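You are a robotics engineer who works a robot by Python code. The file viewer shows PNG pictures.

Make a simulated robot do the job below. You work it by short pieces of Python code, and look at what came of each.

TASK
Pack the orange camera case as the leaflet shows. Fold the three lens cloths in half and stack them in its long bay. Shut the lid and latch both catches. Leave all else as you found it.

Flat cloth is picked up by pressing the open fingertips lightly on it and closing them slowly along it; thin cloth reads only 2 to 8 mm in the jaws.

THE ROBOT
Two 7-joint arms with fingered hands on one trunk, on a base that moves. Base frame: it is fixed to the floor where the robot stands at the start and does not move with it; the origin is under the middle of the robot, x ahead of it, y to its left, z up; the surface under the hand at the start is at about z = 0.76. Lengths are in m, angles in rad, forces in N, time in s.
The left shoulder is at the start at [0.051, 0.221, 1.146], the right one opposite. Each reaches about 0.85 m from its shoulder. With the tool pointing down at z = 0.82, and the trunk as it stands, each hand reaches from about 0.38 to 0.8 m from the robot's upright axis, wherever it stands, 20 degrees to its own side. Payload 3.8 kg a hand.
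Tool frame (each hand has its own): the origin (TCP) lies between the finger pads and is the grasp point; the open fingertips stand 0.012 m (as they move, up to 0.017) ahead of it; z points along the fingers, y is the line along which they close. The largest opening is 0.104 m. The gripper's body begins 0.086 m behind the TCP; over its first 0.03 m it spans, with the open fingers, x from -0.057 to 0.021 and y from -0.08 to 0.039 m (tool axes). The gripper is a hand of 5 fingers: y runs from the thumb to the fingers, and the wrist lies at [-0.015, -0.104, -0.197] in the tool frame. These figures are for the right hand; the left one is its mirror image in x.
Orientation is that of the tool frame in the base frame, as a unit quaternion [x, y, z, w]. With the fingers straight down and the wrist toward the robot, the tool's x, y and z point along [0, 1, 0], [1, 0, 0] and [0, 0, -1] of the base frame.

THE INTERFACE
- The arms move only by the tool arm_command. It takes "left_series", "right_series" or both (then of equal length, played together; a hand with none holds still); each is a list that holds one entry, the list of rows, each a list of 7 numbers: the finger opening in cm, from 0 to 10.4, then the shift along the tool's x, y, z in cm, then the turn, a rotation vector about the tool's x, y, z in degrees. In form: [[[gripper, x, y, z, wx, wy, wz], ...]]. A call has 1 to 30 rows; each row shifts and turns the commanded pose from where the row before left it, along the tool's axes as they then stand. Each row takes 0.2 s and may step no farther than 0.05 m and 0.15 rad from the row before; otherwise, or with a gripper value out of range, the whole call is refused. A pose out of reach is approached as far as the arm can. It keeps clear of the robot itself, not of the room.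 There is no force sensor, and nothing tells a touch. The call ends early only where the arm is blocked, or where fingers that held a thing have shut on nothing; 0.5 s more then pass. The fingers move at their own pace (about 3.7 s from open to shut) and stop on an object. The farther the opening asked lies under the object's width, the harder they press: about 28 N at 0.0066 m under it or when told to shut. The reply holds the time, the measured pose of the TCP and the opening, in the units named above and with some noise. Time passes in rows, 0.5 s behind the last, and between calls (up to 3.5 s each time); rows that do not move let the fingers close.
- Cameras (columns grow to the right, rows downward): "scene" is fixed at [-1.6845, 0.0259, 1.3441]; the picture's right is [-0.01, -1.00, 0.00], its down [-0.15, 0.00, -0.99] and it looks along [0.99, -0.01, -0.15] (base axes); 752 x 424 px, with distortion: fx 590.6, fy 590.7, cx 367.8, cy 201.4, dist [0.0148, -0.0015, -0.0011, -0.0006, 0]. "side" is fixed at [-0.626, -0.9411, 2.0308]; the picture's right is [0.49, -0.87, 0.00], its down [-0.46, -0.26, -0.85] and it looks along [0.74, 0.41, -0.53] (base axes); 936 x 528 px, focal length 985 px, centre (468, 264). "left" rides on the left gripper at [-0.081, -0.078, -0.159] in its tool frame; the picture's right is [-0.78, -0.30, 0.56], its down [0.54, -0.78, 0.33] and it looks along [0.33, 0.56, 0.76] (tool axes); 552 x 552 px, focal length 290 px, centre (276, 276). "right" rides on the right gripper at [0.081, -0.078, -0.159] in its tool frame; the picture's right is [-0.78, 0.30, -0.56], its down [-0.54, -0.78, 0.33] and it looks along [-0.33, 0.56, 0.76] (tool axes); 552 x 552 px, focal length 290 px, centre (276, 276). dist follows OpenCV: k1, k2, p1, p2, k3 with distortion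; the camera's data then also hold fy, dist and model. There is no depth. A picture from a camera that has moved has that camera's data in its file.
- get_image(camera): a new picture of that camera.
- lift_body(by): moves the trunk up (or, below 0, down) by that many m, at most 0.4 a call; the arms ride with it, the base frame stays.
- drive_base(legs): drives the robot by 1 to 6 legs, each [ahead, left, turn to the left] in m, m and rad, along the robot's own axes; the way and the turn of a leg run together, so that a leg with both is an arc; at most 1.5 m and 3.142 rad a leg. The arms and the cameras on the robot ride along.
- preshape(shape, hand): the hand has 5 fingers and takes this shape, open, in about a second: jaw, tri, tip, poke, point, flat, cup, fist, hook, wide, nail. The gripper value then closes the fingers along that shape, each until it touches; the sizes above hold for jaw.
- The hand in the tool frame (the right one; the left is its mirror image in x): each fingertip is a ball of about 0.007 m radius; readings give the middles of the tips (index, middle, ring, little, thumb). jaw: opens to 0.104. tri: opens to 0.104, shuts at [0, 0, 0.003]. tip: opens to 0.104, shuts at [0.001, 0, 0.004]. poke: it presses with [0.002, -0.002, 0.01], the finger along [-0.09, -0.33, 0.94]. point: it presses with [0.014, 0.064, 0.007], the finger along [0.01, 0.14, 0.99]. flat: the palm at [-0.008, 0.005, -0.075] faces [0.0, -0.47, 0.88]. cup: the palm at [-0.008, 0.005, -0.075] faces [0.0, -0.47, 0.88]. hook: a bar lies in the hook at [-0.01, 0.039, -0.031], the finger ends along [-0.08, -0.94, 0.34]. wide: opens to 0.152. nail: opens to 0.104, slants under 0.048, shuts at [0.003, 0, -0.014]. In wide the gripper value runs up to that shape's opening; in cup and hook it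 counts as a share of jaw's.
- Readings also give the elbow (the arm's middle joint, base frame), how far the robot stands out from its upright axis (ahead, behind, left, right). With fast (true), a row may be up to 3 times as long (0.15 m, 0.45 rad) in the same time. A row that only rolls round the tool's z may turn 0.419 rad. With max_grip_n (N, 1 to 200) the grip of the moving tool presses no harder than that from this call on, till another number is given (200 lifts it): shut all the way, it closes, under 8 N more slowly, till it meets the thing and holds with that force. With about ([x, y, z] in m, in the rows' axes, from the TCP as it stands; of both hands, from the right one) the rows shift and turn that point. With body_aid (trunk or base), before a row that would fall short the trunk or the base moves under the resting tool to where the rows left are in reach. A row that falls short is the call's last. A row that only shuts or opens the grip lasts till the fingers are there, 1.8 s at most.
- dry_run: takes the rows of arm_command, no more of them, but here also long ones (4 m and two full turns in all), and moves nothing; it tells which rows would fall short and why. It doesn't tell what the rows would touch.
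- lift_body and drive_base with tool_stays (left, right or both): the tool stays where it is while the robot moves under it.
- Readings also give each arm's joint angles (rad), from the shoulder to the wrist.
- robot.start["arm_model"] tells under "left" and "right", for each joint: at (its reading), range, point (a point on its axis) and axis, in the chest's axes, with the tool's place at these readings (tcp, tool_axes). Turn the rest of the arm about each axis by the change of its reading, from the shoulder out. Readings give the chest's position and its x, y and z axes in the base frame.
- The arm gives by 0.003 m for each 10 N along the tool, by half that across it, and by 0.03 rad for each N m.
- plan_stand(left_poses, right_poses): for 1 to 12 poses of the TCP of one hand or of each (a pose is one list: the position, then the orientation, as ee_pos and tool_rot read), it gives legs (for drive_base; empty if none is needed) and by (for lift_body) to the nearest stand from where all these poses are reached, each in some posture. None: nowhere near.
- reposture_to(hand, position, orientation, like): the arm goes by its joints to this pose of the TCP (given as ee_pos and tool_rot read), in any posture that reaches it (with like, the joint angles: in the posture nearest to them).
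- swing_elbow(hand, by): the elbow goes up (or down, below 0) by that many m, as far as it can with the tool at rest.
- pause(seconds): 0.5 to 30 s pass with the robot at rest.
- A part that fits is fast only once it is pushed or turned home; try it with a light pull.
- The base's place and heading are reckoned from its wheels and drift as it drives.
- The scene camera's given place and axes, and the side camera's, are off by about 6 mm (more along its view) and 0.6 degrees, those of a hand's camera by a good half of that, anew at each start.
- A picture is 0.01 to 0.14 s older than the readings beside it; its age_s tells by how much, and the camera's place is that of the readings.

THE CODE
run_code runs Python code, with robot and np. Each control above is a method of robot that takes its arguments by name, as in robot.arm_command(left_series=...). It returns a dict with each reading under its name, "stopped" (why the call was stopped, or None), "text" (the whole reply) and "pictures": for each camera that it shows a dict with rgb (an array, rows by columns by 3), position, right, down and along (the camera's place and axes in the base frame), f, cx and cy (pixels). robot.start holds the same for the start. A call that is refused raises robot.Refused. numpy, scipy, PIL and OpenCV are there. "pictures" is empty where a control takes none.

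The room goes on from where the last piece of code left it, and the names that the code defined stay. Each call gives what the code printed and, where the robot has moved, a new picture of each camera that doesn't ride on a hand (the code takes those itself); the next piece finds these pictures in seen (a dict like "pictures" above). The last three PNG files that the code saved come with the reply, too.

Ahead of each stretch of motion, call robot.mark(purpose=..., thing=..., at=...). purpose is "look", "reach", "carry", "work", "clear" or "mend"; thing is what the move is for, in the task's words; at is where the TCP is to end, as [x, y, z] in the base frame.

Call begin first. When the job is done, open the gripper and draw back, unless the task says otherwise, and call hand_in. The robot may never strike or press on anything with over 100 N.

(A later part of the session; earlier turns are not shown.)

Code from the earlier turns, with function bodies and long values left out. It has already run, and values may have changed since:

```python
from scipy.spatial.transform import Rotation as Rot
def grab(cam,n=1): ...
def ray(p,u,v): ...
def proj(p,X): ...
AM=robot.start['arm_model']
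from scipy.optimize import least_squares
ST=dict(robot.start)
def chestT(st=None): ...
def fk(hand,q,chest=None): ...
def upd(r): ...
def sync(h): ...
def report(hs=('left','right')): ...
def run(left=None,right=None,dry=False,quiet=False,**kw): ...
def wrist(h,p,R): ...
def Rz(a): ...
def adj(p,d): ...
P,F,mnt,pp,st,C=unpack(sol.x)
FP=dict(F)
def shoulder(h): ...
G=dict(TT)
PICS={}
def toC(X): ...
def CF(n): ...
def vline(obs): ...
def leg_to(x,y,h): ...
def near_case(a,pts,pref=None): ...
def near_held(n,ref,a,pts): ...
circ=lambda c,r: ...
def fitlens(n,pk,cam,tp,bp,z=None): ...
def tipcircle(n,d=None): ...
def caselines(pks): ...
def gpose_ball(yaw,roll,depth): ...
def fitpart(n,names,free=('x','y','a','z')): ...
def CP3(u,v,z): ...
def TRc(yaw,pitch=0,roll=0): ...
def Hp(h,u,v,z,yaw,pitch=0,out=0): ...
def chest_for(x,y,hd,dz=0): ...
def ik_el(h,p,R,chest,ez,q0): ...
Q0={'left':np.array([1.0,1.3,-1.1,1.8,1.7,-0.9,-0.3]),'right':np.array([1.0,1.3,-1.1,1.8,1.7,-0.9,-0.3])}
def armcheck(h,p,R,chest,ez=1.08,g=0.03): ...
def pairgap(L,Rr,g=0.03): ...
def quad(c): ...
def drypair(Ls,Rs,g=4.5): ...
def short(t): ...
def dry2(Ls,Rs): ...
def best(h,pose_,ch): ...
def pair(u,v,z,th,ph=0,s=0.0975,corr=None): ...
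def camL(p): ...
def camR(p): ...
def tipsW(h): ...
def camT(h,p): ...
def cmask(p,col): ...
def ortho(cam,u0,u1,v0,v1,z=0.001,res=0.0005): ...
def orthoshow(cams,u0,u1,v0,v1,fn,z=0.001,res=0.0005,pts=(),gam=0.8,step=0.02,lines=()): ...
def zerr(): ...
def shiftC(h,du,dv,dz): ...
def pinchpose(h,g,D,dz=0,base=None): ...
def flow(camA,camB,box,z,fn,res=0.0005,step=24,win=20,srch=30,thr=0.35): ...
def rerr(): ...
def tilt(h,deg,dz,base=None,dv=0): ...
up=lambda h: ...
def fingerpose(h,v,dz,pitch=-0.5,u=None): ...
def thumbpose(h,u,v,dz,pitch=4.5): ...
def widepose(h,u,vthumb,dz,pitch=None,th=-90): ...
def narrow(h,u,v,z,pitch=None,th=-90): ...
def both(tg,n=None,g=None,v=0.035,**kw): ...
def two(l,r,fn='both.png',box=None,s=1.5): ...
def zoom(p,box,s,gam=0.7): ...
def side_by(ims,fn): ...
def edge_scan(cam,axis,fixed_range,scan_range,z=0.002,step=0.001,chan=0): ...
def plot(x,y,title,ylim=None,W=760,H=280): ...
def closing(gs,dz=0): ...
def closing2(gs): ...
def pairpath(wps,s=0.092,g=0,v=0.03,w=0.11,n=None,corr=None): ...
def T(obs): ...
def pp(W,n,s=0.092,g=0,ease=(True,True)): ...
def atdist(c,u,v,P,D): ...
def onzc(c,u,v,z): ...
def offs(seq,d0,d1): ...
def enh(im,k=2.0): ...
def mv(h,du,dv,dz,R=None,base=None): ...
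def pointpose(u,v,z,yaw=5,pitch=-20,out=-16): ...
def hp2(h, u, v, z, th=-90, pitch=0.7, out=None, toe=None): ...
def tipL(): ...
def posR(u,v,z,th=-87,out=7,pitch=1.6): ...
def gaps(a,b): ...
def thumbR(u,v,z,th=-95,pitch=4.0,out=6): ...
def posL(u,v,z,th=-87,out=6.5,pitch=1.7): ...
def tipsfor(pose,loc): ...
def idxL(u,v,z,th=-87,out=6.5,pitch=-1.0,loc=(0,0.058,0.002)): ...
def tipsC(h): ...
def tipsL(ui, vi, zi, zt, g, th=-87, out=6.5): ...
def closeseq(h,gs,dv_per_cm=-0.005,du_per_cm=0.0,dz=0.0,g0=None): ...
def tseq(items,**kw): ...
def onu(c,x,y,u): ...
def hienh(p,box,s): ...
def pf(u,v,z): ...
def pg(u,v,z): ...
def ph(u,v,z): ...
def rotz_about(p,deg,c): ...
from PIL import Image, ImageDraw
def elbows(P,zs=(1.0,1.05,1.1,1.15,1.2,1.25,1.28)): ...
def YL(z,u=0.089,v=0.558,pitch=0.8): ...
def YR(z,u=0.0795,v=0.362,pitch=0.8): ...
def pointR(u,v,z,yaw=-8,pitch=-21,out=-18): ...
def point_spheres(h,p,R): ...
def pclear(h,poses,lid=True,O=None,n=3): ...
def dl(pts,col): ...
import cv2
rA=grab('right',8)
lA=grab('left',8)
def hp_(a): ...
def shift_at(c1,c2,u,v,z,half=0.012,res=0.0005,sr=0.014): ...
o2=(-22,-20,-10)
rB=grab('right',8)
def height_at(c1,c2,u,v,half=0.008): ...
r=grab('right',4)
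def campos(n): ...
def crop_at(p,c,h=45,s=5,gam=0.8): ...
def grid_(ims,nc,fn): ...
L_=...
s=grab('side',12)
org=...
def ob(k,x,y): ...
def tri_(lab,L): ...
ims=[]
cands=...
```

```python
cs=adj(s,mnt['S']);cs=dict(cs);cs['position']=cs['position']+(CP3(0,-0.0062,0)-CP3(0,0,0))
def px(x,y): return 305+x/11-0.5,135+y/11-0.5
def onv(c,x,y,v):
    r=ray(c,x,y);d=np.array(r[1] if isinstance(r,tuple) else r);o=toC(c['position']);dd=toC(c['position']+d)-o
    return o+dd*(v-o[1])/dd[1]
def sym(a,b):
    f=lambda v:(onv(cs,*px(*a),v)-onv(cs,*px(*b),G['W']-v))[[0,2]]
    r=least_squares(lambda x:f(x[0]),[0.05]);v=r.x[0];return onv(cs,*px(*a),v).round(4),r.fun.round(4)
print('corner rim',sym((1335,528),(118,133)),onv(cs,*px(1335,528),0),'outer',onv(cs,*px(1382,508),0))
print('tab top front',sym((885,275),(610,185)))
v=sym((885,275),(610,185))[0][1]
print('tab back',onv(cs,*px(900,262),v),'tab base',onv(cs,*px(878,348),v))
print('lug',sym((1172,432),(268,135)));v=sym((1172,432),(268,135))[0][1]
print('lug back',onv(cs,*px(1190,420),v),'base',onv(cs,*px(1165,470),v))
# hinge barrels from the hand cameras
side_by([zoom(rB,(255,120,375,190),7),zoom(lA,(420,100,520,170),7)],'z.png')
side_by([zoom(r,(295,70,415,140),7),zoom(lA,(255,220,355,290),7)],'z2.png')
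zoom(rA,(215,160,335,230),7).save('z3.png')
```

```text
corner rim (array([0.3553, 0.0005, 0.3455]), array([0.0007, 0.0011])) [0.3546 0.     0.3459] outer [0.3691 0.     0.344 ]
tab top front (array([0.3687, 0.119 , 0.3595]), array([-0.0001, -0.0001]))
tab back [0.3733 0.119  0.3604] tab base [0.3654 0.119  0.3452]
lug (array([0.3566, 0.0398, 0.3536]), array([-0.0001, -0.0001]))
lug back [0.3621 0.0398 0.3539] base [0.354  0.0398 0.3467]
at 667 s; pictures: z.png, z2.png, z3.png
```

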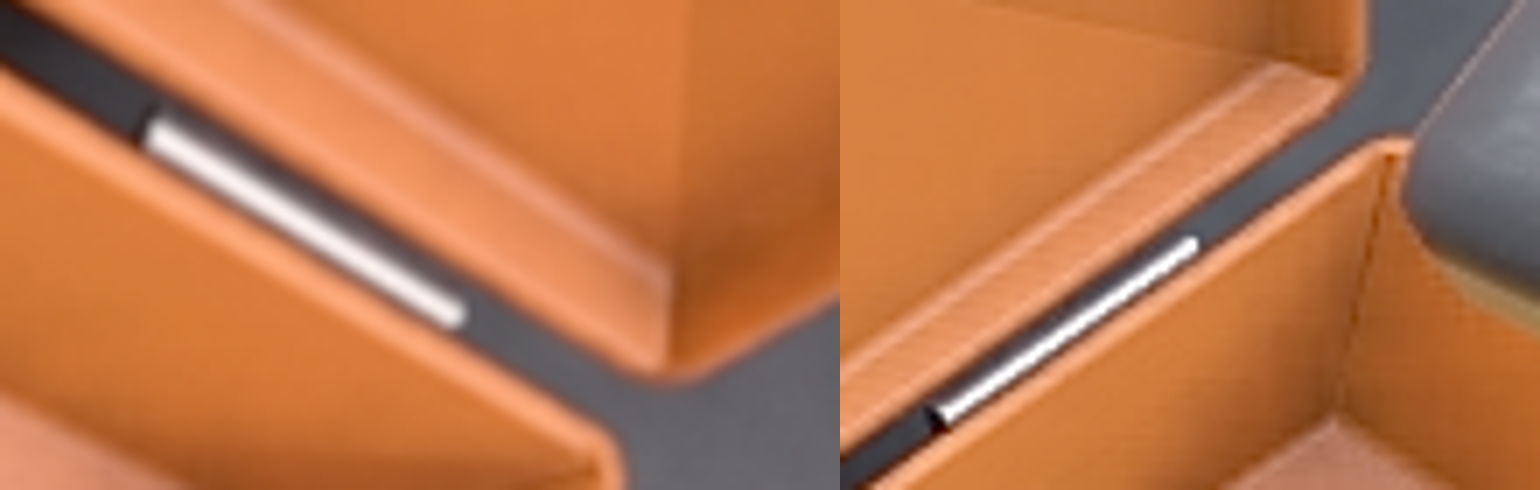

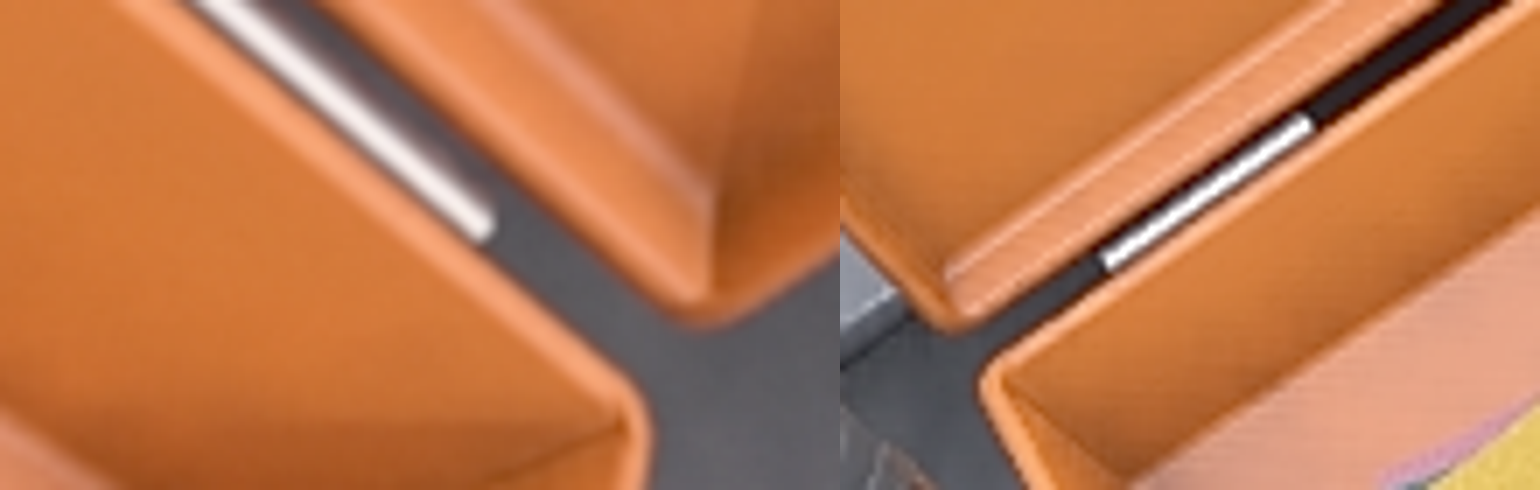

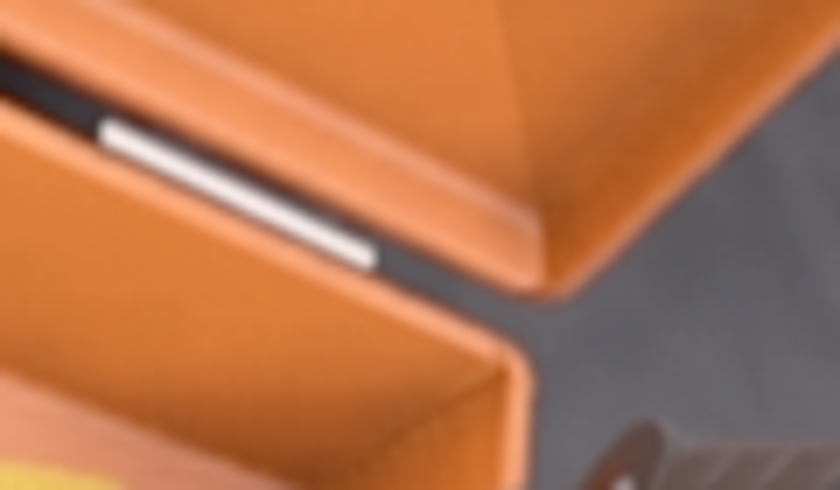

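```python
print({k:v for k,v in ST.items() if 'stand' in k or 'trunk' in k or 'chest' in k})
print(np.round(ST['left_fingertips'],4),ST['left_grip_width'])
print(toC([0.27,0.1602,0]),toC(shoulder('left')),toC(shoulder('right')),toC([0.18,0.64,0]),toC([0.385,0.495,0]),toC([0.425,-0.233,0.897]))
print(Q0)
zoom(lA,(180,220,320,420),5).save('z.png')
```

```text
{'trunk travel left (down, up)': [-0.26, 0.196], 'stands out': [0.53, 0.36, 0.53, 0.42], 'chest position': [0.2701, 0.1628, 1.1882], 'chest axes': [[0.9915, 0.0803, -0.1026], [-0.0807, 0.9967, 0.0], [0.1022, 0.0083, 0.9947]]}
[[ 0.      0.0167  0.0041]
 [ 0.0083 -0.004  -0.0468]
 [ 0.0252 -0.0067 -0.0563]
 [ 0.0362 -0.008  -0.0614]
 [ 0.0006 -0.0182  0.0028]] 0.0214
[-0.2903  0.0737 -0.7583] [-0.2919  0.3008  0.4261] [-0.2112 -0.1339  0.4261] [-0.429   0.5417 -0.7583] [-0.2102  0.4186 -0.7583] [-0.0957 -0.3015  0.1387]
{'left': array([ 1. ,  1.3, -1.1,  1.8,  1.7, -0.9, -0.3]), 'right': array([ 1. ,  1.3, -1.1,  1.8,  1.7, -0.9, -0.3])}
at 667 s; pictures: z.png
```

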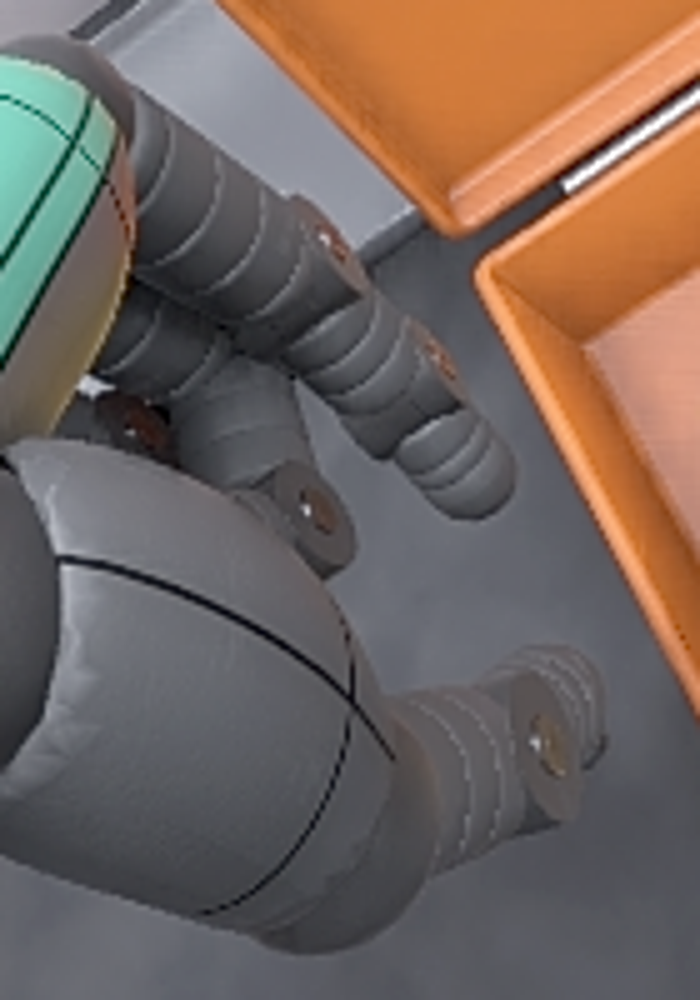

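```python
def RL(h,phi,lean=0,yaw=0):
    # closing axis y pitched up by phi in the u-z plane; lean about y puts the wrist outward
    c,s_=np.cos(np.radians(phi)),np.sin(np.radians(phi))
    y=np.array([c,0,s_]);z=np.array([s_,0,-c]);x=np.cross(y,z)
    R=Rz(G['ca']+yaw)@np.array([x,y,z]).T
    return R@Rot.from_euler('y',-lean if h=='left' else lean,degrees=True).as_matrix()
def thumbpose(h,u,v,z,R,g):
    return CP3(u,v,z)-R@np.array([0,-g/200-0.0075,0.0028]),R
HU,HZ=0.2905,0.061
def lidpt(th,r,n):
    t=np.radians(th);return HU-r*np.cos(t)+n*np.sin(t),HZ+r*np.sin(t)+n*np.cos(t)
def arcpose(th,phi,lean,g=1.5,r=0.302,n=0.002,v=0.154):
    u,z=lidpt(th,r,n);return thumbpose('left',u,v,z,RL('left',phi,lean),g)
for h in ('left','right'):
    p,R=thumbpose(h,-0.05,0.154,0.02,RL(h,45,25),10);print(h,toC(wrist(h,p,R)).round(3))
KL=[arcpose(102.7,12,15),arcpose(80,18,15),arcpose(55,32,20),arcpose(30,42,25),arcpose(0,48,30),thumbpose('left',-0.075,0.254,0.015,RL('left',48,10),10),thumbpose('left',-0.025,0.254,0.058,RL('left',48,10),10)]
KR=[thumbpose('right',-0.075,0.056,0.015,RL('right',48,25),10),thumbpose('right',-0.025,0.056,0.058,RL('right',48,25),10)]
print([toC(wrist('left',*k)).round(3) for k in KL],[toC(wrist('right',*k)).round(3) for k in KR])
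q7=lambda k:list(map(float,k[0]))+list(map(float,Rot.from_matrix(k[1]).as_quat()))
r_=robot.plan_stand(left_poses=[q7(k) for k in KL],right_poses=[q7(k) for k in KR]);print(r_['text'])
```

```text
left [-0.207  0.252  0.111]
right [-0.207  0.056  0.111]
[array([0.232, 0.22 , 0.522]), array([0.096, 0.22 , 0.511]), array([-0.054,  0.237,  0.417]), array([-0.154,  0.252,  0.284]), array([-0.195,  0.267,  0.107]), array([-0.251,  0.304,  0.11 ]), array([-0.201,  0.304,  0.153])] [array([-0.236, -0.042,  0.097]), array([-0.186, -0.042,  0.14 ])]
legs: [[-0.075, -0.15, 0.0]]
by: 0.0
at 667 s; pictures: scene, side
```

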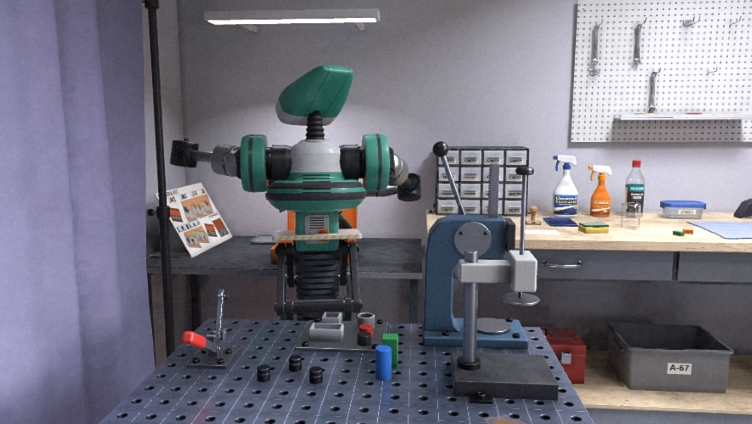

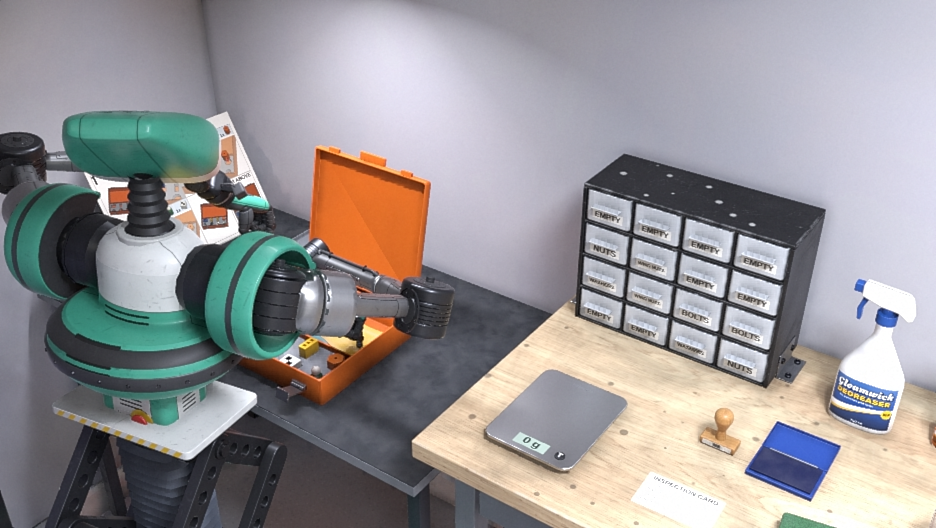

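```python
b=ST['robot x, y, heading']
def on_lat(c,x,y,lat):
    r_=ray(c,x,y);d=np.array(r_[1] if isinstance(r_,tuple) else r_);A=Rz(-np.degrees(b[2]));o=A@(c['position']-[b[0],b[1],0]);dd=A@d
    return (o+dd*(lat-o[1])/dd[1]).round(3)
print('platform FR',on_lat(cs,256,397,-0.14),'BR',on_lat(cs,188,456,-0.14),'knee',on_lat(cs,285,452,-0.14),on_lat(cs,272,442,-0.14))
def base_from_case(u,v,hd):
    X=CP3(u,v,0);return X[0],X[1],G['ca']+hd
print(chest_for(b[0],b[1],np.degrees(b[2]),1.1882-1.152),ST['chest position'],ST['chest axes'])
def ik_near(h,p,R,chest,q0,wq=0.02):
    rng=np.array(AM[h]['range']);lo=rng[:,0]+0.03;hi=rng[:,1]-0.03
    def f(q):
        a,b_,P,_=fk(h,q,chest);return np.r_[a-p,0.2*Rot.from_matrix(b_@R.T).as_rotvec(),0.002*(q-q0)]
    r=least_squares(f,np.clip(q0,lo+1e-3,hi-1e-3),bounds=(lo,hi),max_nfev=30);P=fk(h,r.x,chest)[2]
    return r.x,np.linalg.norm(r.fun[:6]),P
def evalstand(u,v,hd,dz,verbose=False):
    x,y,h_=base_from_case(u,v,hd);ch=chest_for(x,y,h_,dz);out=[]
    for h,K in (('left',KL),('right',KR)):
        q=np.array(ST[h+'_joint angles'])
        for p,R in K:
            q,e,P=ik_near(h,p,R,ch,q)
            w=P[5];el=P[3];wl=Rz(-h_)@(w-[x,y,0])
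            out.append((h[0],round(e,4),round(np.linalg.norm(w-P[1]),3),round(np.linalg.norm(el[:2]-[0.18,0.64]),3),wl.round(2),q.round(2),toC(el).round(2)))
    if verbose:
        for o in out: print(o)
    return max(o[1] for o in out),min(o[2] for o in out),max(o[2] for o in out),min(o[3] for o in out)
for st in [(-0.42,0.03,-10,0.12),(-0.42,0.0,0,0.12),(-0.40,-0.03,0,0.10)]:
    print(st,evalstand(*st,verbose=True))
```

```text
platform FR [ 0.062 -0.14   0.943] BR [-0.118 -0.14   0.959] knee [ 0.119 -0.14   0.768] [ 0.086 -0.14   0.819]
(array([0.2708, 0.1603, 1.1882]), array([[ 0.9868, -0.0799,  0.1411],
       [ 0.0791,  0.9968,  0.0113],
       [-0.1415,  0.    ,  0.9899]])) [0.2701, 0.1628, 1.1882] [[0.9915, 0.0803, -0.1026], [-0.0807, 0.9967, 0.0], [0.1022, 0.0083, 0.9947]]
('l', np.float64(0.0001), np.float64(0.598), np.float64(0.412), array([0.61, 0.3 , 1.28]), array([ 1.75,  0.53, -1.62,  0.75,  1.46, -0.7 ,  0.53]), array([-0.08,  0.32,  0.52]))
('l', np.float64(0.0001), np.float64(0.463), np.float64(0.299), array([0.48, 0.28, 1.27]), array([ 1.71,  1.01, -1.56,  1.66,  0.88, -0.8 ,  1.16]), array([-0.15,  0.44,  0.51]))
('l', np.float64(0.0001), np.float64(0.325), np.float64(0.2), array([0.32, 0.27, 1.18]), array([ 1.44,  1.36, -1.59,  2.24,  0.05, -0.77,  1.81]), array([-0.23,  0.51,  0.48]))
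('l', np.float64(0.0001), np.float64(0.309), np.float64(0.176), array([0.22, 0.27, 1.04]), array([ 1.12,  1.39, -1.82,  2.3 , -0.9 , -0.95,  2.42]), array([-0.26,  0.51,  0.46]))
('l', np.float64(0.0), np.float64(0.436), np.float64(0.222), array([0.18, 0.27, 0.87]), array([ 0.86,  1.04, -1.97,  1.78, -1.36, -1.26,  2.82]), array([-0.22,  0.46,  0.37]))
('l', np.float64(0.0), np.float64(0.419), np.float64(0.188), array([0.12, 0.3 , 0.87]), array([ 0.76,  1.16, -2.  ,  1.86, -1.23, -1.46,  2.59]), array([-0.25,  0.48,  0.39]))
('l', np.float64(0.0), np.float64(0.396), np.float64(0.184), array([0.17, 0.31, 0.91]), array([ 0.87,  1.26, -1.94,  1.96, -1.16, -1.31,  2.54]), array([-0.25,  0.5 ,  0.41]))
('r', np.float64(0.0001), np.float64(0.483), np.float64(0.839), array([ 0.19, -0.04,  0.86]), array([ 1.14,  0.21, -2.34,  1.56, -0.88, -1.41,  2.6 ]), array([-0.22, -0.27,  0.33]))
('r', np.float64(0.0), np.float64(0.473), np.float64(0.854), array([ 0.24, -0.03,  0.9 ]), array([ 1.27,  0.24, -2.28,  1.61, -0.8 , -1.31,  2.58]), array([-0.2 , -0.28,  0.37]))
(-0.42, 0.03, -10, 0.12) (np.float64(0.0001), np.float64(0.309), np.float64(0.598), np.float64(0.176))
('l', np.float64(0.0101), np.float64(0.623), np.float64(0.452), array([0.64, 0.22, 1.28]), array([ 1.71,  0.1 , -1.43,  0.2 ,  1.63, -0.69,  0.08]), array([-0.11,  0.22,  0.51]))
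('l', np.float64(0.0001), np.float64(0.501), np.float64(0.289), array([0.52, 0.22, 1.27]), array([ 1.58,  0.77, -1.37,  1.47,  0.95, -0.79,  0.93]), array([-0.18,  0.4 ,  0.48]))
('l', np.float64(0.0001), np.float64(0.362), np.float64(0.165), array([0.37, 0.24, 1.18]), array([ 1.15,  1.16, -1.23,  2.1 ,  0.2 , -0.66,  1.52]), array([-0.28,  0.48,  0.44]))
('l', np.float64(0.0001), np.float64(0.338), np.float64(0.108), array([0.27, 0.25, 1.04]), array([ 0.77,  1.28, -1.34,  2.19, -0.9 , -0.68,  2.33]), array([-0.33,  0.49,  0.42]))
('l', np.float64(0.0001), np.float64(0.455), np.float64(0.143), array([0.23, 0.27, 0.87]), array([ 0.65,  1.01, -1.6 ,  1.7 , -1.6 , -0.95,  2.9 ]), array([-0.32,  0.45,  0.35]))
('l', np.float64(0.0), np.float64(0.434), np.float64(0.104), array([0.17, 0.3 , 0.87]), array([ 0.54,  1.15, -1.6 ,  1.79, -1.4 , -1.14,  2.6 ]), array([-0.35,  0.48,  0.37]))
('l', np.float64(0.0), np.float64(0.417), np.float64(0.107), array([0.22, 0.3 , 0.91]), array([ 0.63,  1.2 , -1.54,  1.87, -1.3 , -1.01,  2.54]), array([-0.34,  0.48,  0.39]))
('r', np.float64(0.0001), np.float64(0.479), np.float64(0.846), array([ 0.18, -0.04,  0.86]), array([ 1.13,  0.22, -2.35,  1.58, -0.78, -1.56,  2.59]), array([-0.17, -0.26,  0.33]))
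('r', np.float64(0.0), np.float64(0.464), np.float64(0.865), array([ 0.23, -0.04,  0.9 ]), array([ 1.27,  0.27, -2.3 ,  1.66, -0.71, -1.47,  2.56]), array([-0.15, -0.28,  0.37]))
(-0.42, 0.0, 0, 0.12) (np.float64(0.0101), np.float64(0.338), np.float64(0.623), np.float64(0.104))
('l', np.float64(0.0002), np.float64(0.612), np.float64(0.436), array([0.63, 0.25, 1.28]), array([ 1.75,  0.35, -1.5 ,  0.57,  1.57, -0.75,  0.26]), array([-0.09,  0.26,  0.5 ]))
('l', np.float64(0.0001), np.float64(0.476), np.float64(0.289), array([0.5 , 0.25, 1.27]), array([ 1.67,  0.91, -1.46,  1.59,  1.03, -0.78,  0.93]), array([-0.18,  0.4 ,  0.48]))
('l', np.float64(0.0001), np.float64(0.335), np.float64(0.162), array([0.35, 0.27, 1.18]), array([ 1.33,  1.33, -1.4 ,  2.2 ,  0.24, -0.61,  1.59]), array([-0.29,  0.47,  0.46]))
('l', np.float64(0.0001), np.float64(0.31), np.float64(0.118), array([0.25, 0.28, 1.04]), array([ 1.01,  1.45, -1.61,  2.3 , -0.97, -0.69,  2.47]), array([-0.33,  0.48,  0.45]))
('l', np.float64(0.0), np.float64(0.43), np.float64(0.167), array([0.21, 0.3 , 0.87]), array([ 0.8 ,  1.14, -1.82,  1.81, -1.57, -1.04,  2.93]), array([-0.29,  0.44,  0.37]))
('l', np.float64(0.0), np.float64(0.415), np.float64(0.131), array([0.15, 0.33, 0.87]), array([ 0.71,  1.28, -1.85,  1.88, -1.41, -1.22,  2.67]), array([-0.32,  0.46,  0.39]))
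('l', np.float64(0.0), np.float64(0.395), np.float64(0.128), array([0.2 , 0.33, 0.91]), array([ 0.81,  1.34, -1.77,  1.96, -1.32, -1.07,  2.62]), array([-0.32,  0.47,  0.41]))
('r', np.float64(0.0001), np.float64(0.466), np.float64(0.865), array([ 0.16, -0.01,  0.86]), array([ 1.13,  0.16, -2.34,  1.65, -0.73, -1.63,  2.51]), array([-0.15, -0.28,  0.31]))
('r', np.float64(0.0), np.float64(0.449), np.float64(0.887), array([ 0.21, -0.01,  0.9 ]), array([ 1.27,  0.21, -2.28,  1.72, -0.66, -1.54,  2.48]), array([-0.12, -0.29,  0.35]))
(-0.4, -0.03, 0, 0.1) (np.float64(0.0002), np.float64(0.31), np.float64(0.612), np.float64(0.118))
at 667 s; pictures: none, as the robot has not moved
```

```python
robot.mark(purpose='clear',thing='yellow lens cloth; stand up for the lid',at=list(map(float,pointR(0.176,0.056,0.145,*o2)[0])))
run(right=[(*pointR(0.176,0.056,0.031,*o2),0),(*pointR(0.176,0.056,0.055,*o2),0)],quiet=True)
r_=upd(robot.lift_body(by=0.09));print(r_['stopped']);sync('left');sync('right');report()
l=grab('left',3);r=grab('right',3);cl,cr=camT('left',l),camT('right',r)
two(l,r);orthoshow([cl,cr],-0.01,0.30,-0.01,0.32,'o.png',z=0.012,res=0.00042)
print(tipsC('left'),tipsC('right'))
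```

```text
NOTE ["right joints allow a turn about the tool's z of: [1.571, -4.189]"]
None
left pos [0.7355 0.3313 1.0465] ypr [-11.8  -1.9  -7.2] err [0. 0. 0.] [0. 0. 0.] grip 0.0214 q [ 1.13  0.99 -1.14  2.03  1.03 -1.17  0.78] elbow [0.4211, 0.6259, 1.206]
right pos [0.6723 0.1084 0.9252] ypr [-28.1 -19.8  -9.8] err [0. 0. 0.] [0. 0. 0.] grip 0.0959 q [ 0.77  0.48 -1.04  1.86  0.57 -1.96  1.49] elbow [0.5088, -0.151, 1.0878]
t 670.0 base [0.2699, 0.1602, 0.08] chest [0.2497, 0.1613, 1.2794] stopped None
(array([0.1716, 0.2895, 0.2836]), array([0.1371, 0.2938, 0.286 ])) (array([0.1731, 0.0531, 0.1443]), array([0.1578, 0.0699, 0.1788]))
at 670 s; pictures: scene, side, both.png, o.png
```

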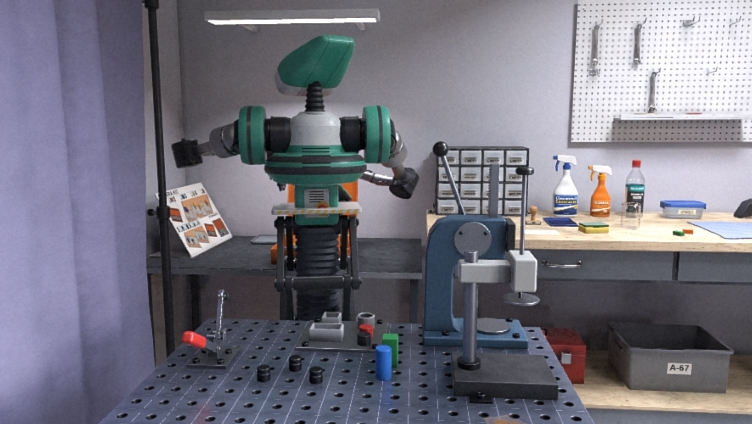

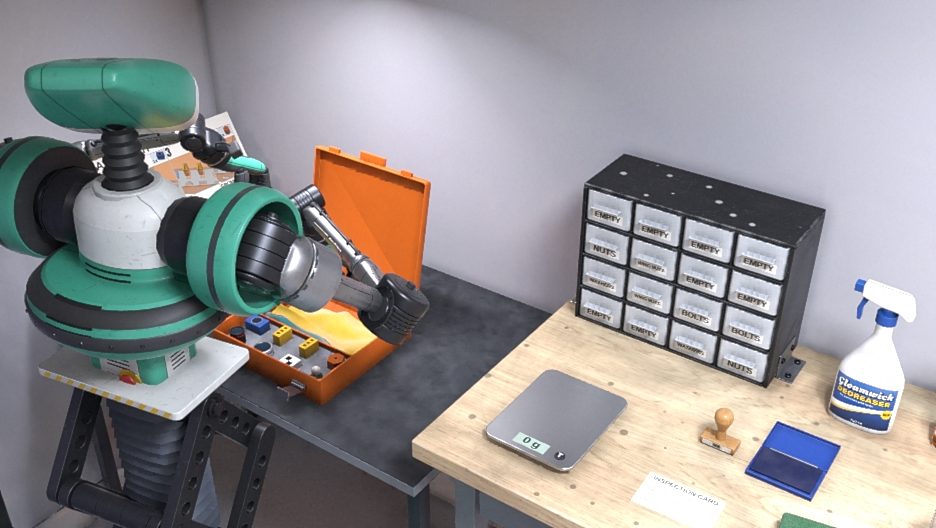

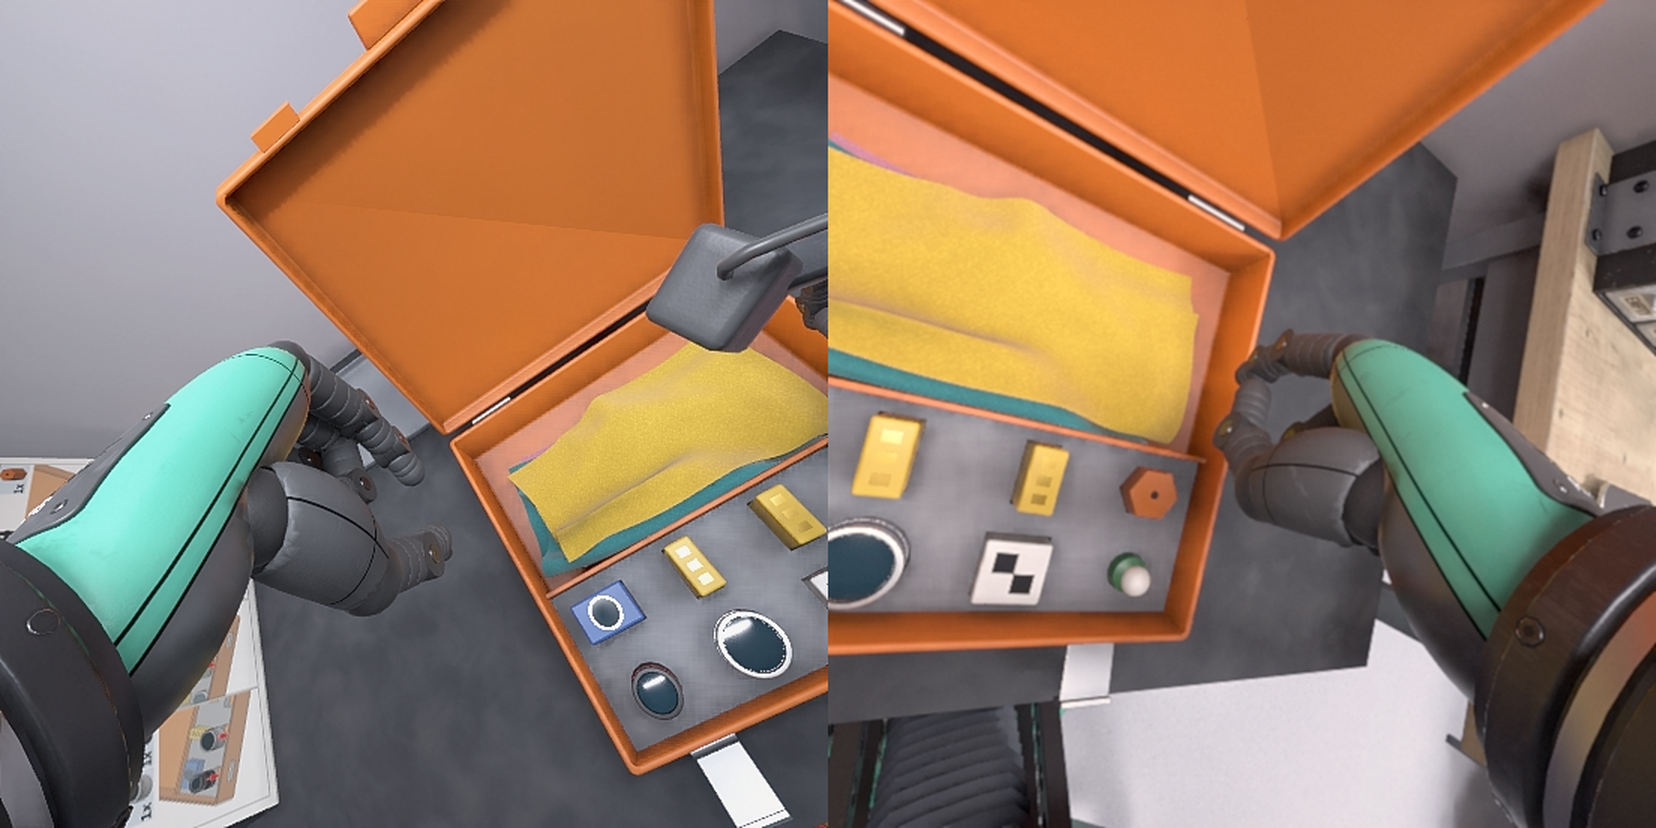

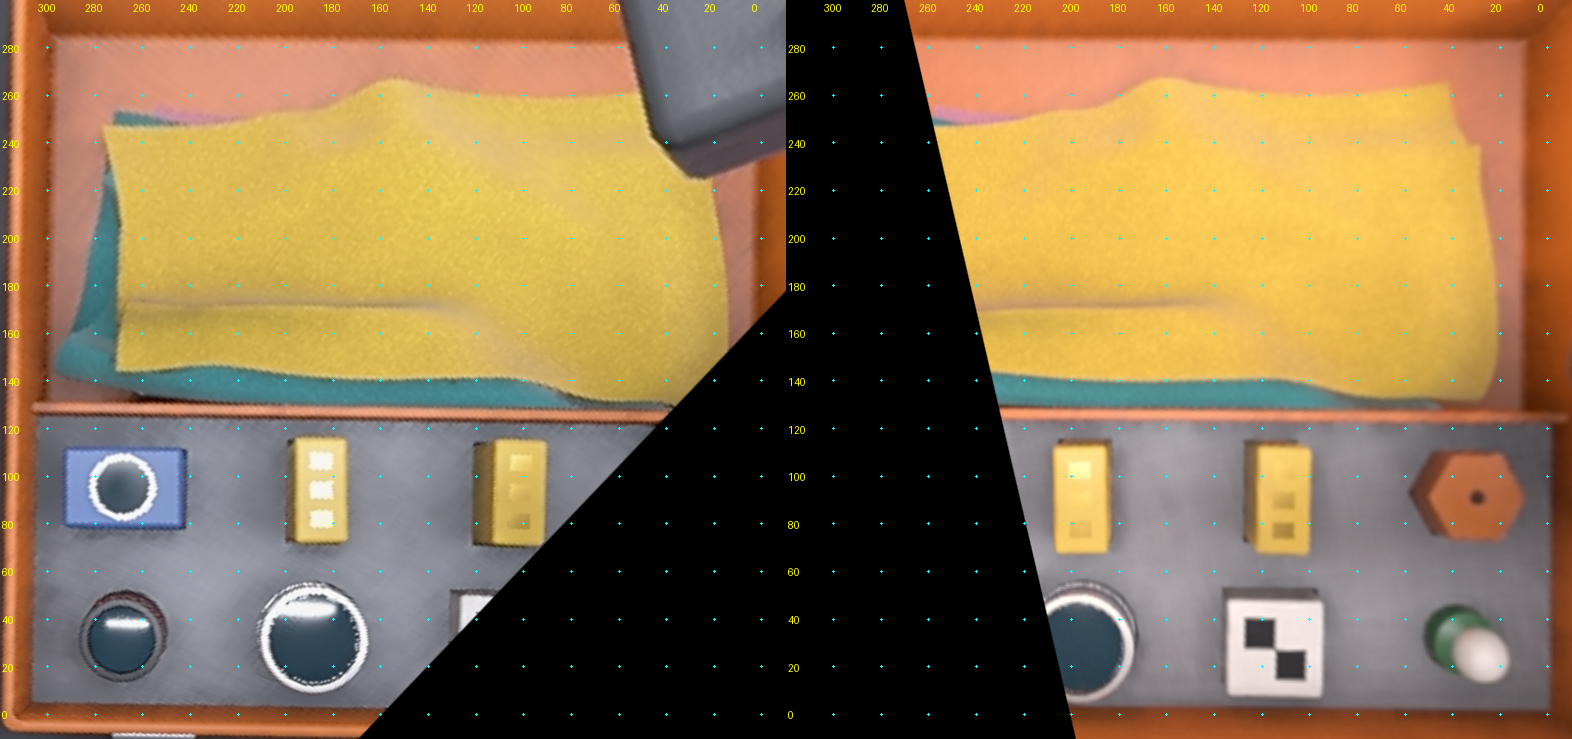

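```python
TL,TR_,BR=FP['leafTL'],FP['leafTR'],FP['leafBR'];BL=TL+BR-TR_
cands={n:PICS[n] for n in PICS};cands.update({k:v for k,v in globals().items() if isinstance(v,dict) and 'rgb' in v and 'position' in v and not k.startswith('_')})
sc=[]
for n,p in cands.items():
    if p['rgb'].shape[0]!=552: continue
    C=np.array([TL,TR_,BR,BL])
    if min((C-p['position'])@p['along'])<0.05: continue
    gpts=np.array([TL+(TR_-TL)*a+(BL-TL)*b_ for a in np.linspace(0.05,0.95,6) for b_ in np.linspace(0.05,0.95,6)])
    q=proj(p,gpts);ins=((q>0)&(q<552)).all(1)&~((q[:,0]<300)&(q[:,1]>230))
    sc.append((ins.mean()*np.sqrt(cv2.contourArea(proj(p,C).astype(np.float32))),ins.mean(),n))
sc.sort(reverse=True);print(sc[:6])
ims=[]
for _,_,n in sc[:2]:
    p=cands[n];q=proj(p,np.array([TL,TR_,BR,BL])).astype(np.float32)
    Hm=cv2.getPerspectiveTransform(q,np.float32([[30,30],[870,30],[870,620],[30,620]]))
    ims.append(Image.fromarray(cv2.warpPerspective(p['rgb'],Hm,(900,650),flags=cv2.INTER_CUBIC)))
side_by(ims,'z.png')
import os;print([f for f in os.listdir('.') if f.endswith('.png')][:80])
```

```text
[(np.float64(146.16798783567558), np.float64(0.2777777777777778), 'l171'), (np.float64(137.96583172266537), np.float64(0.6666666666666666), 'vc'), (np.float64(124.19829968425462), np.float64(0.6388888888888888), 'L1'), (np.float64(66.74553427761876), np.float64(0.4444444444444444), 'L0'), (np.float64(65.18975297469186), np.float64(0.19444444444444445), 'l179'), (np.float64(58.26121993909627), np.float64(0.1111111111111111), 'l170')]
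['s0.png', 'ortho.png', 'a.png', 'c.png', 'scene.png', 'f2.png', 'both.png', 'z0.png', 'z3.png', 'o1.png', 'l0.png', 'z.png', 'b2.png', 'e.png', 'o2.png', 'f1.png', 'z2.png', 'r0.png', 'o.png', 'side.png', 'b.png']
at 670 s; pictures: z.png
```

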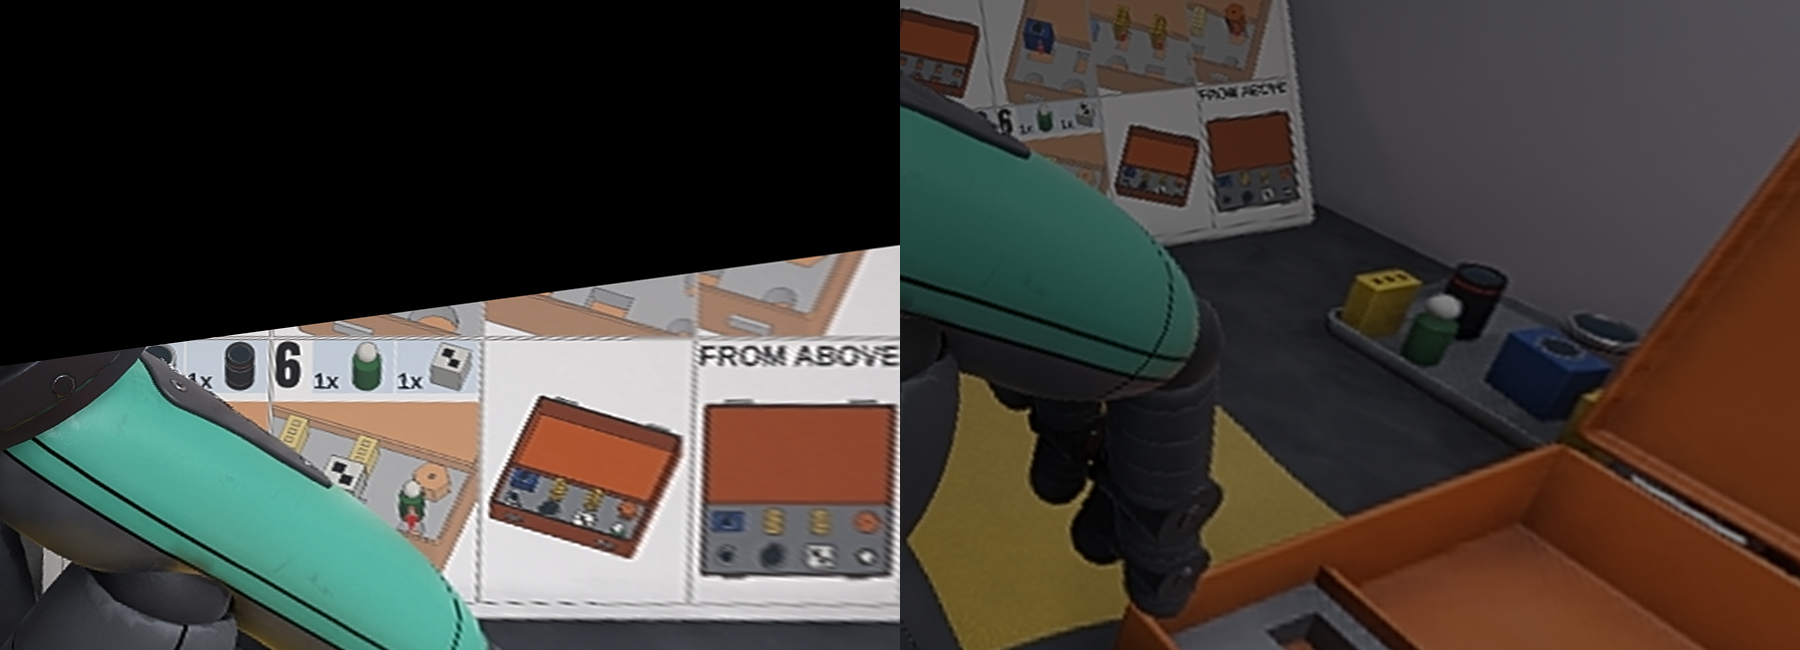

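```python
def chest_moved(x,y,hd):
    cp,cR=chestT();b=ST['robot x, y, heading'];A=Rz(hd-np.degrees(b[2]))
    return np.array([x,y,0])+A@(cp-[b[0],b[1],0]),A@cR
GL=2.8
def idxpose(h,u,v,z,R,g): return CP3(u,v,z)-R@np.array([0,g/200+0.006,0.004]),R
def lidkey(th,phi,lean,r,n,by,v=0.154):
    u,z=lidpt(th,r,n);return (idxpose if by=='i' else thumbpose)('left',u,v,z,RL('left',phi,lean),GL)
KL=[lidkey(102.7,12,5,0.335,0.028,'i'),lidkey(102.7,12,5,0.300,0.0225,'i'),lidkey(86,6,8,0.305,0.0225,'i'),lidkey(60,24,12,0.305,0.0,'t'),lidkey(30,40,18,0.305,0,'t'),lidkey(0,48,22,0.305,-0.008,'t'),
    thumbpose('left',-0.075,0.254,0.015,RL('left',48,5),10),thumbpose('left',-0.025,0.254,0.058,RL('left',48,5),10)]
def evalstand(u,v,hd,verbose=False):
    x,y,h_=base_from_case(u,v,hd);ch=chest_moved(x,y,h_);out=[]
    for h,K in (('left',KL),('right',KR)):
        q=np.array(ST[h+'_joint angles'])
        for p,R in K:
            q,e,P=ik_near(h,p,R,ch,q)
            w=P[5];el=P[3];wl=Rz(-h_)@(w-[x,y,0])
            out.append((h[0],round(float(e),4),round(float(np.linalg.norm(w-P[1])),3),round(float(np.linalg.norm(el[:2]-[0.18,0.64])),3),wl.round(2),q.round(2),toC(el).round(2)))
    if verbose:
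        for o in out: print(o)
    return max(o[1] for o in out),min(o[2] for o in out),max(o[2] for o in out),min(o[3] for o in out)
for st in [(-0.41,0.04,-12),(-0.42,0.05,-15),(-0.40,0.03,-8)]:
    print(st,evalstand(*st,verbose=True),np.round(leg_to(*base_from_case(*st)),3))
```

```text
('l', 0.0001, 0.578, 0.423, array([0.59, 0.28, 1.31]), array([ 1.46,  0.56, -1.16,  0.96,  0.87, -1.  ,  0.65]), array([-0.06,  0.33,  0.49]))
('l', 0.0, 0.564, 0.409, array([0.58, 0.27, 1.28]), array([ 1.39,  0.62, -1.17,  1.07,  0.82, -0.98,  0.73]), array([-0.07,  0.35,  0.48]))
('l', 0.0, 0.496, 0.359, array([0.51, 0.27, 1.31]), array([ 1.36,  0.84, -1.14,  1.49,  0.92, -1.19,  0.88]), array([-0.1 ,  0.41,  0.48]))
('l', 0.0001, 0.336, 0.251, array([0.35, 0.25, 1.23]), array([ 1.07,  1.24, -1.17,  2.2 ,  0.39, -1.03,  1.45]), array([-0.18,  0.49,  0.47]))
('l', 0.0001, 0.289, 0.199, array([0.21, 0.24, 1.06]), array([ 0.66,  1.35, -1.48,  2.38, -0.76, -1.09,  2.16]), array([-0.23,  0.52,  0.45]))
('l', 0.0, 0.432, 0.217, array([0.16, 0.24, 0.87]), array([ 0.46,  1.  , -1.69,  1.8 , -1.32, -1.29,  2.59]), array([-0.23,  0.47,  0.35]))
('l', 0.0, 0.419, 0.187, array([0.1 , 0.27, 0.87]), array([ 0.35,  1.12, -1.71,  1.86, -1.24, -1.5 ,  2.45]), array([-0.25,  0.49,  0.37]))
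('l', 0.0, 0.392, 0.192, array([0.15, 0.28, 0.91]), array([ 0.45,  1.22, -1.65,  1.97, -1.15, -1.38,  2.39]), array([-0.24,  0.5 ,  0.4 ]))
('r', 0.0002, 0.487, 0.852, array([ 0.19, -0.04,  0.86]), array([ 0.68,  0.41, -1.92,  1.54, -1.26, -1.11,  2.46]), array([-0.3 , -0.3 ,  0.29]))
('r', 0.0, 0.474, 0.864, array([ 0.24, -0.03,  0.9 ]), array([ 0.78,  0.43, -1.85,  1.6 , -1.15, -1.02,  2.4 ]), array([-0.28, -0.31,  0.31]))
(-0.41, 0.04, -12) (0.0002, 0.289, 0.578, 0.187) [-0.12  -0.036 -0.392]
('l', 0.0001, 0.577, 0.423, array([0.59, 0.3 , 1.31]), array([ 1.45,  0.61, -1.15,  0.96,  0.86, -1.01,  0.66]), array([-0.06,  0.33,  0.49]))
('l', 0.0, 0.564, 0.409, array([0.58, 0.3 , 1.28]), array([ 1.38,  0.66, -1.17,  1.07,  0.82, -0.98,  0.75]), array([-0.07,  0.35,  0.48]))
('l', 0.0, 0.496, 0.36, array([0.51, 0.29, 1.31]), array([ 1.35,  0.88, -1.13,  1.49,  0.92, -1.19,  0.89]), array([-0.09,  0.41,  0.48]))
('l', 0.0001, 0.335, 0.257, array([0.35, 0.26, 1.23]), array([ 1.08,  1.28, -1.18,  2.2 ,  0.39, -1.04,  1.48]), array([-0.18,  0.5 ,  0.47]))
('l', 0.0001, 0.288, 0.212, array([0.21, 0.24, 1.06]), array([ 0.67,  1.37, -1.49,  2.38, -0.74, -1.13,  2.17]), array([-0.22,  0.52,  0.45]))
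('l', 0.0, 0.432, 0.229, array([0.16, 0.24, 0.87]), array([ 0.47,  1.01, -1.7 ,  1.8 , -1.28, -1.33,  2.59]), array([-0.21,  0.47,  0.35]))
('l', 0.0, 0.418, 0.2, array([0.1 , 0.27, 0.87]), array([ 0.35,  1.11, -1.72,  1.86, -1.2 , -1.55,  2.45]), array([-0.24,  0.49,  0.37]))
('l', 0.0, 0.391, 0.205, array([0.15, 0.28, 0.91]), array([ 0.45,  1.22, -1.66,  1.98, -1.12, -1.43,  2.39]), array([-0.23,  0.5 ,  0.4 ]))
('r', 0.0002, 0.493, 0.842, array([ 0.2 , -0.04,  0.86]), array([ 0.68,  0.4 , -1.89,  1.51, -1.3 , -1.04,  2.49]), array([-0.32, -0.29,  0.29]))
('r', 0.0, 0.483, 0.851, array([ 0.25, -0.03,  0.9 ]), array([ 0.78,  0.4 , -1.83,  1.56, -1.18, -0.95,  2.43]), array([-0.3 , -0.3 ,  0.31]))
(-0.42, 0.05, -15) (0.0002, 0.288, 0.577, 0.2) [-0.13  -0.029 -0.445]
('l', 0.0001, 0.582, 0.424, array([0.6 , 0.24, 1.31]), array([ 1.47,  0.49, -1.17,  0.92,  0.88, -0.99,  0.62]), array([-0.07,  0.32,  0.5 ]))
('l', 0.0, 0.568, 0.409, array([0.59, 0.24, 1.28]), array([ 1.4 ,  0.55, -1.19,  1.04,  0.84, -0.97,  0.7 ]), array([-0.07,  0.34,  0.48]))
('l', 0.0, 0.501, 0.357, array([0.52, 0.24, 1.31]), array([ 1.37,  0.77, -1.15,  1.47,  0.93, -1.18,  0.85]), array([-0.1 ,  0.4 ,  0.48]))
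('l', 0.0001, 0.34, 0.243, array([0.36, 0.23, 1.23]), array([ 1.06,  1.18, -1.16,  2.18,  0.4 , -1.02,  1.4 ]), array([-0.19,  0.49,  0.46]))
('l', 0.0001, 0.291, 0.18, array([0.21, 0.23, 1.06]), array([ 0.64,  1.32, -1.45,  2.36, -0.76, -1.03,  2.13]), array([-0.25,  0.51,  0.44]))
('l', 0.0, 0.434, 0.199, array([0.16, 0.24, 0.87]), array([ 0.46,  0.99, -1.67,  1.8 , -1.37, -1.22,  2.59]), array([-0.25,  0.47,  0.35]))
('l', 0.0, 0.42, 0.167, array([0.11, 0.27, 0.87]), array([ 0.35,  1.11, -1.69,  1.85, -1.28, -1.44,  2.45]), array([-0.27,  0.49,  0.37]))
('l', 0.0, 0.394, 0.172, array([0.16, 0.28, 0.91]), array([ 0.45,  1.2 , -1.63,  1.96, -1.19, -1.32,  2.39]), array([-0.26,  0.5 ,  0.4 ]))
('r', 0.0001, 0.48, 0.863, array([ 0.17, -0.05,  0.86]), array([ 0.68,  0.43, -1.95,  1.57, -1.22, -1.21,  2.44]), array([-0.27, -0.31,  0.29]))
('r', 0.0, 0.465, 0.877, array([ 0.22, -0.04,  0.9 ]), array([ 0.78,  0.45, -1.89,  1.65, -1.11, -1.12,  2.38]), array([-0.25, -0.32,  0.31]))
(-0.4, 0.03, -8) (0.0001, 0.291, 0.582, 0.167) [-0.111 -0.042 -0.322]
at 670 s; pictures: none, as the robot has not moved
```

```python
st=(-0.422,0.04,-10);print(evalstand(*st));leg=leg_to(*base_from_case(*st));print(leg)
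robot.mark(purpose='reach',thing='lid of the camera case: step back to make room for its swing',at=list(map(float,KL[1][0])))
r_=upd(robot.drive_base(legs=[leg]));print(r_['stopped']);sync('left');sync('right');report()
l=grab('left',3);r=grab('right',3);cl,cr=camT('left',l),camT('right',r)
two(l,r);orthoshow([cl,cr],-0.07,0.32,-0.03,0.33,'o.png',z=0.061,res=0.0005,lines=[[(0,0),(G['D'],0),(G['D'],G['W']),(0,G['W']),(0,0)]])
print(tipsC('left'),tipsC('right'))
```

```text
(0.0002, 0.302, 0.597, 0.164)
[-0.132486537858, -0.033340468417578976, -0.3573656782336849]
None
left pos [0.6295 0.1403 1.0468] ypr [-31.9  -1.7  -7.2] err [0. 0. 0.] [0. 0. 0.] grip 0.0214 q [ 1.13  0.99 -1.14  2.04  1.03 -1.17  0.78] elbow [0.436, 0.5249, 1.206]
right pos [ 0.4938 -0.0482  0.9256] ypr [-48.2 -19.9  -9.9] err [0. 0. 0.] [0. 0. 0.] grip 0.0959 q [ 0.78  0.48 -1.04  1.86  0.58 -1.96  1.49] elbow [0.2521, -0.2351, 1.0891]
t 672.2 base [0.1336, 0.1409, -0.272] chest [0.1152, 0.1471, 1.2792] stopped None
(array([0.084 , 0.0831, 0.284 ]), array([0.0531, 0.0991, 0.2862])) (array([ 0.0045, -0.1402,  0.1446]), array([-0.004 , -0.1191,  0.1791]))
at 672 s; pictures: scene, side, both.png, o.png
```

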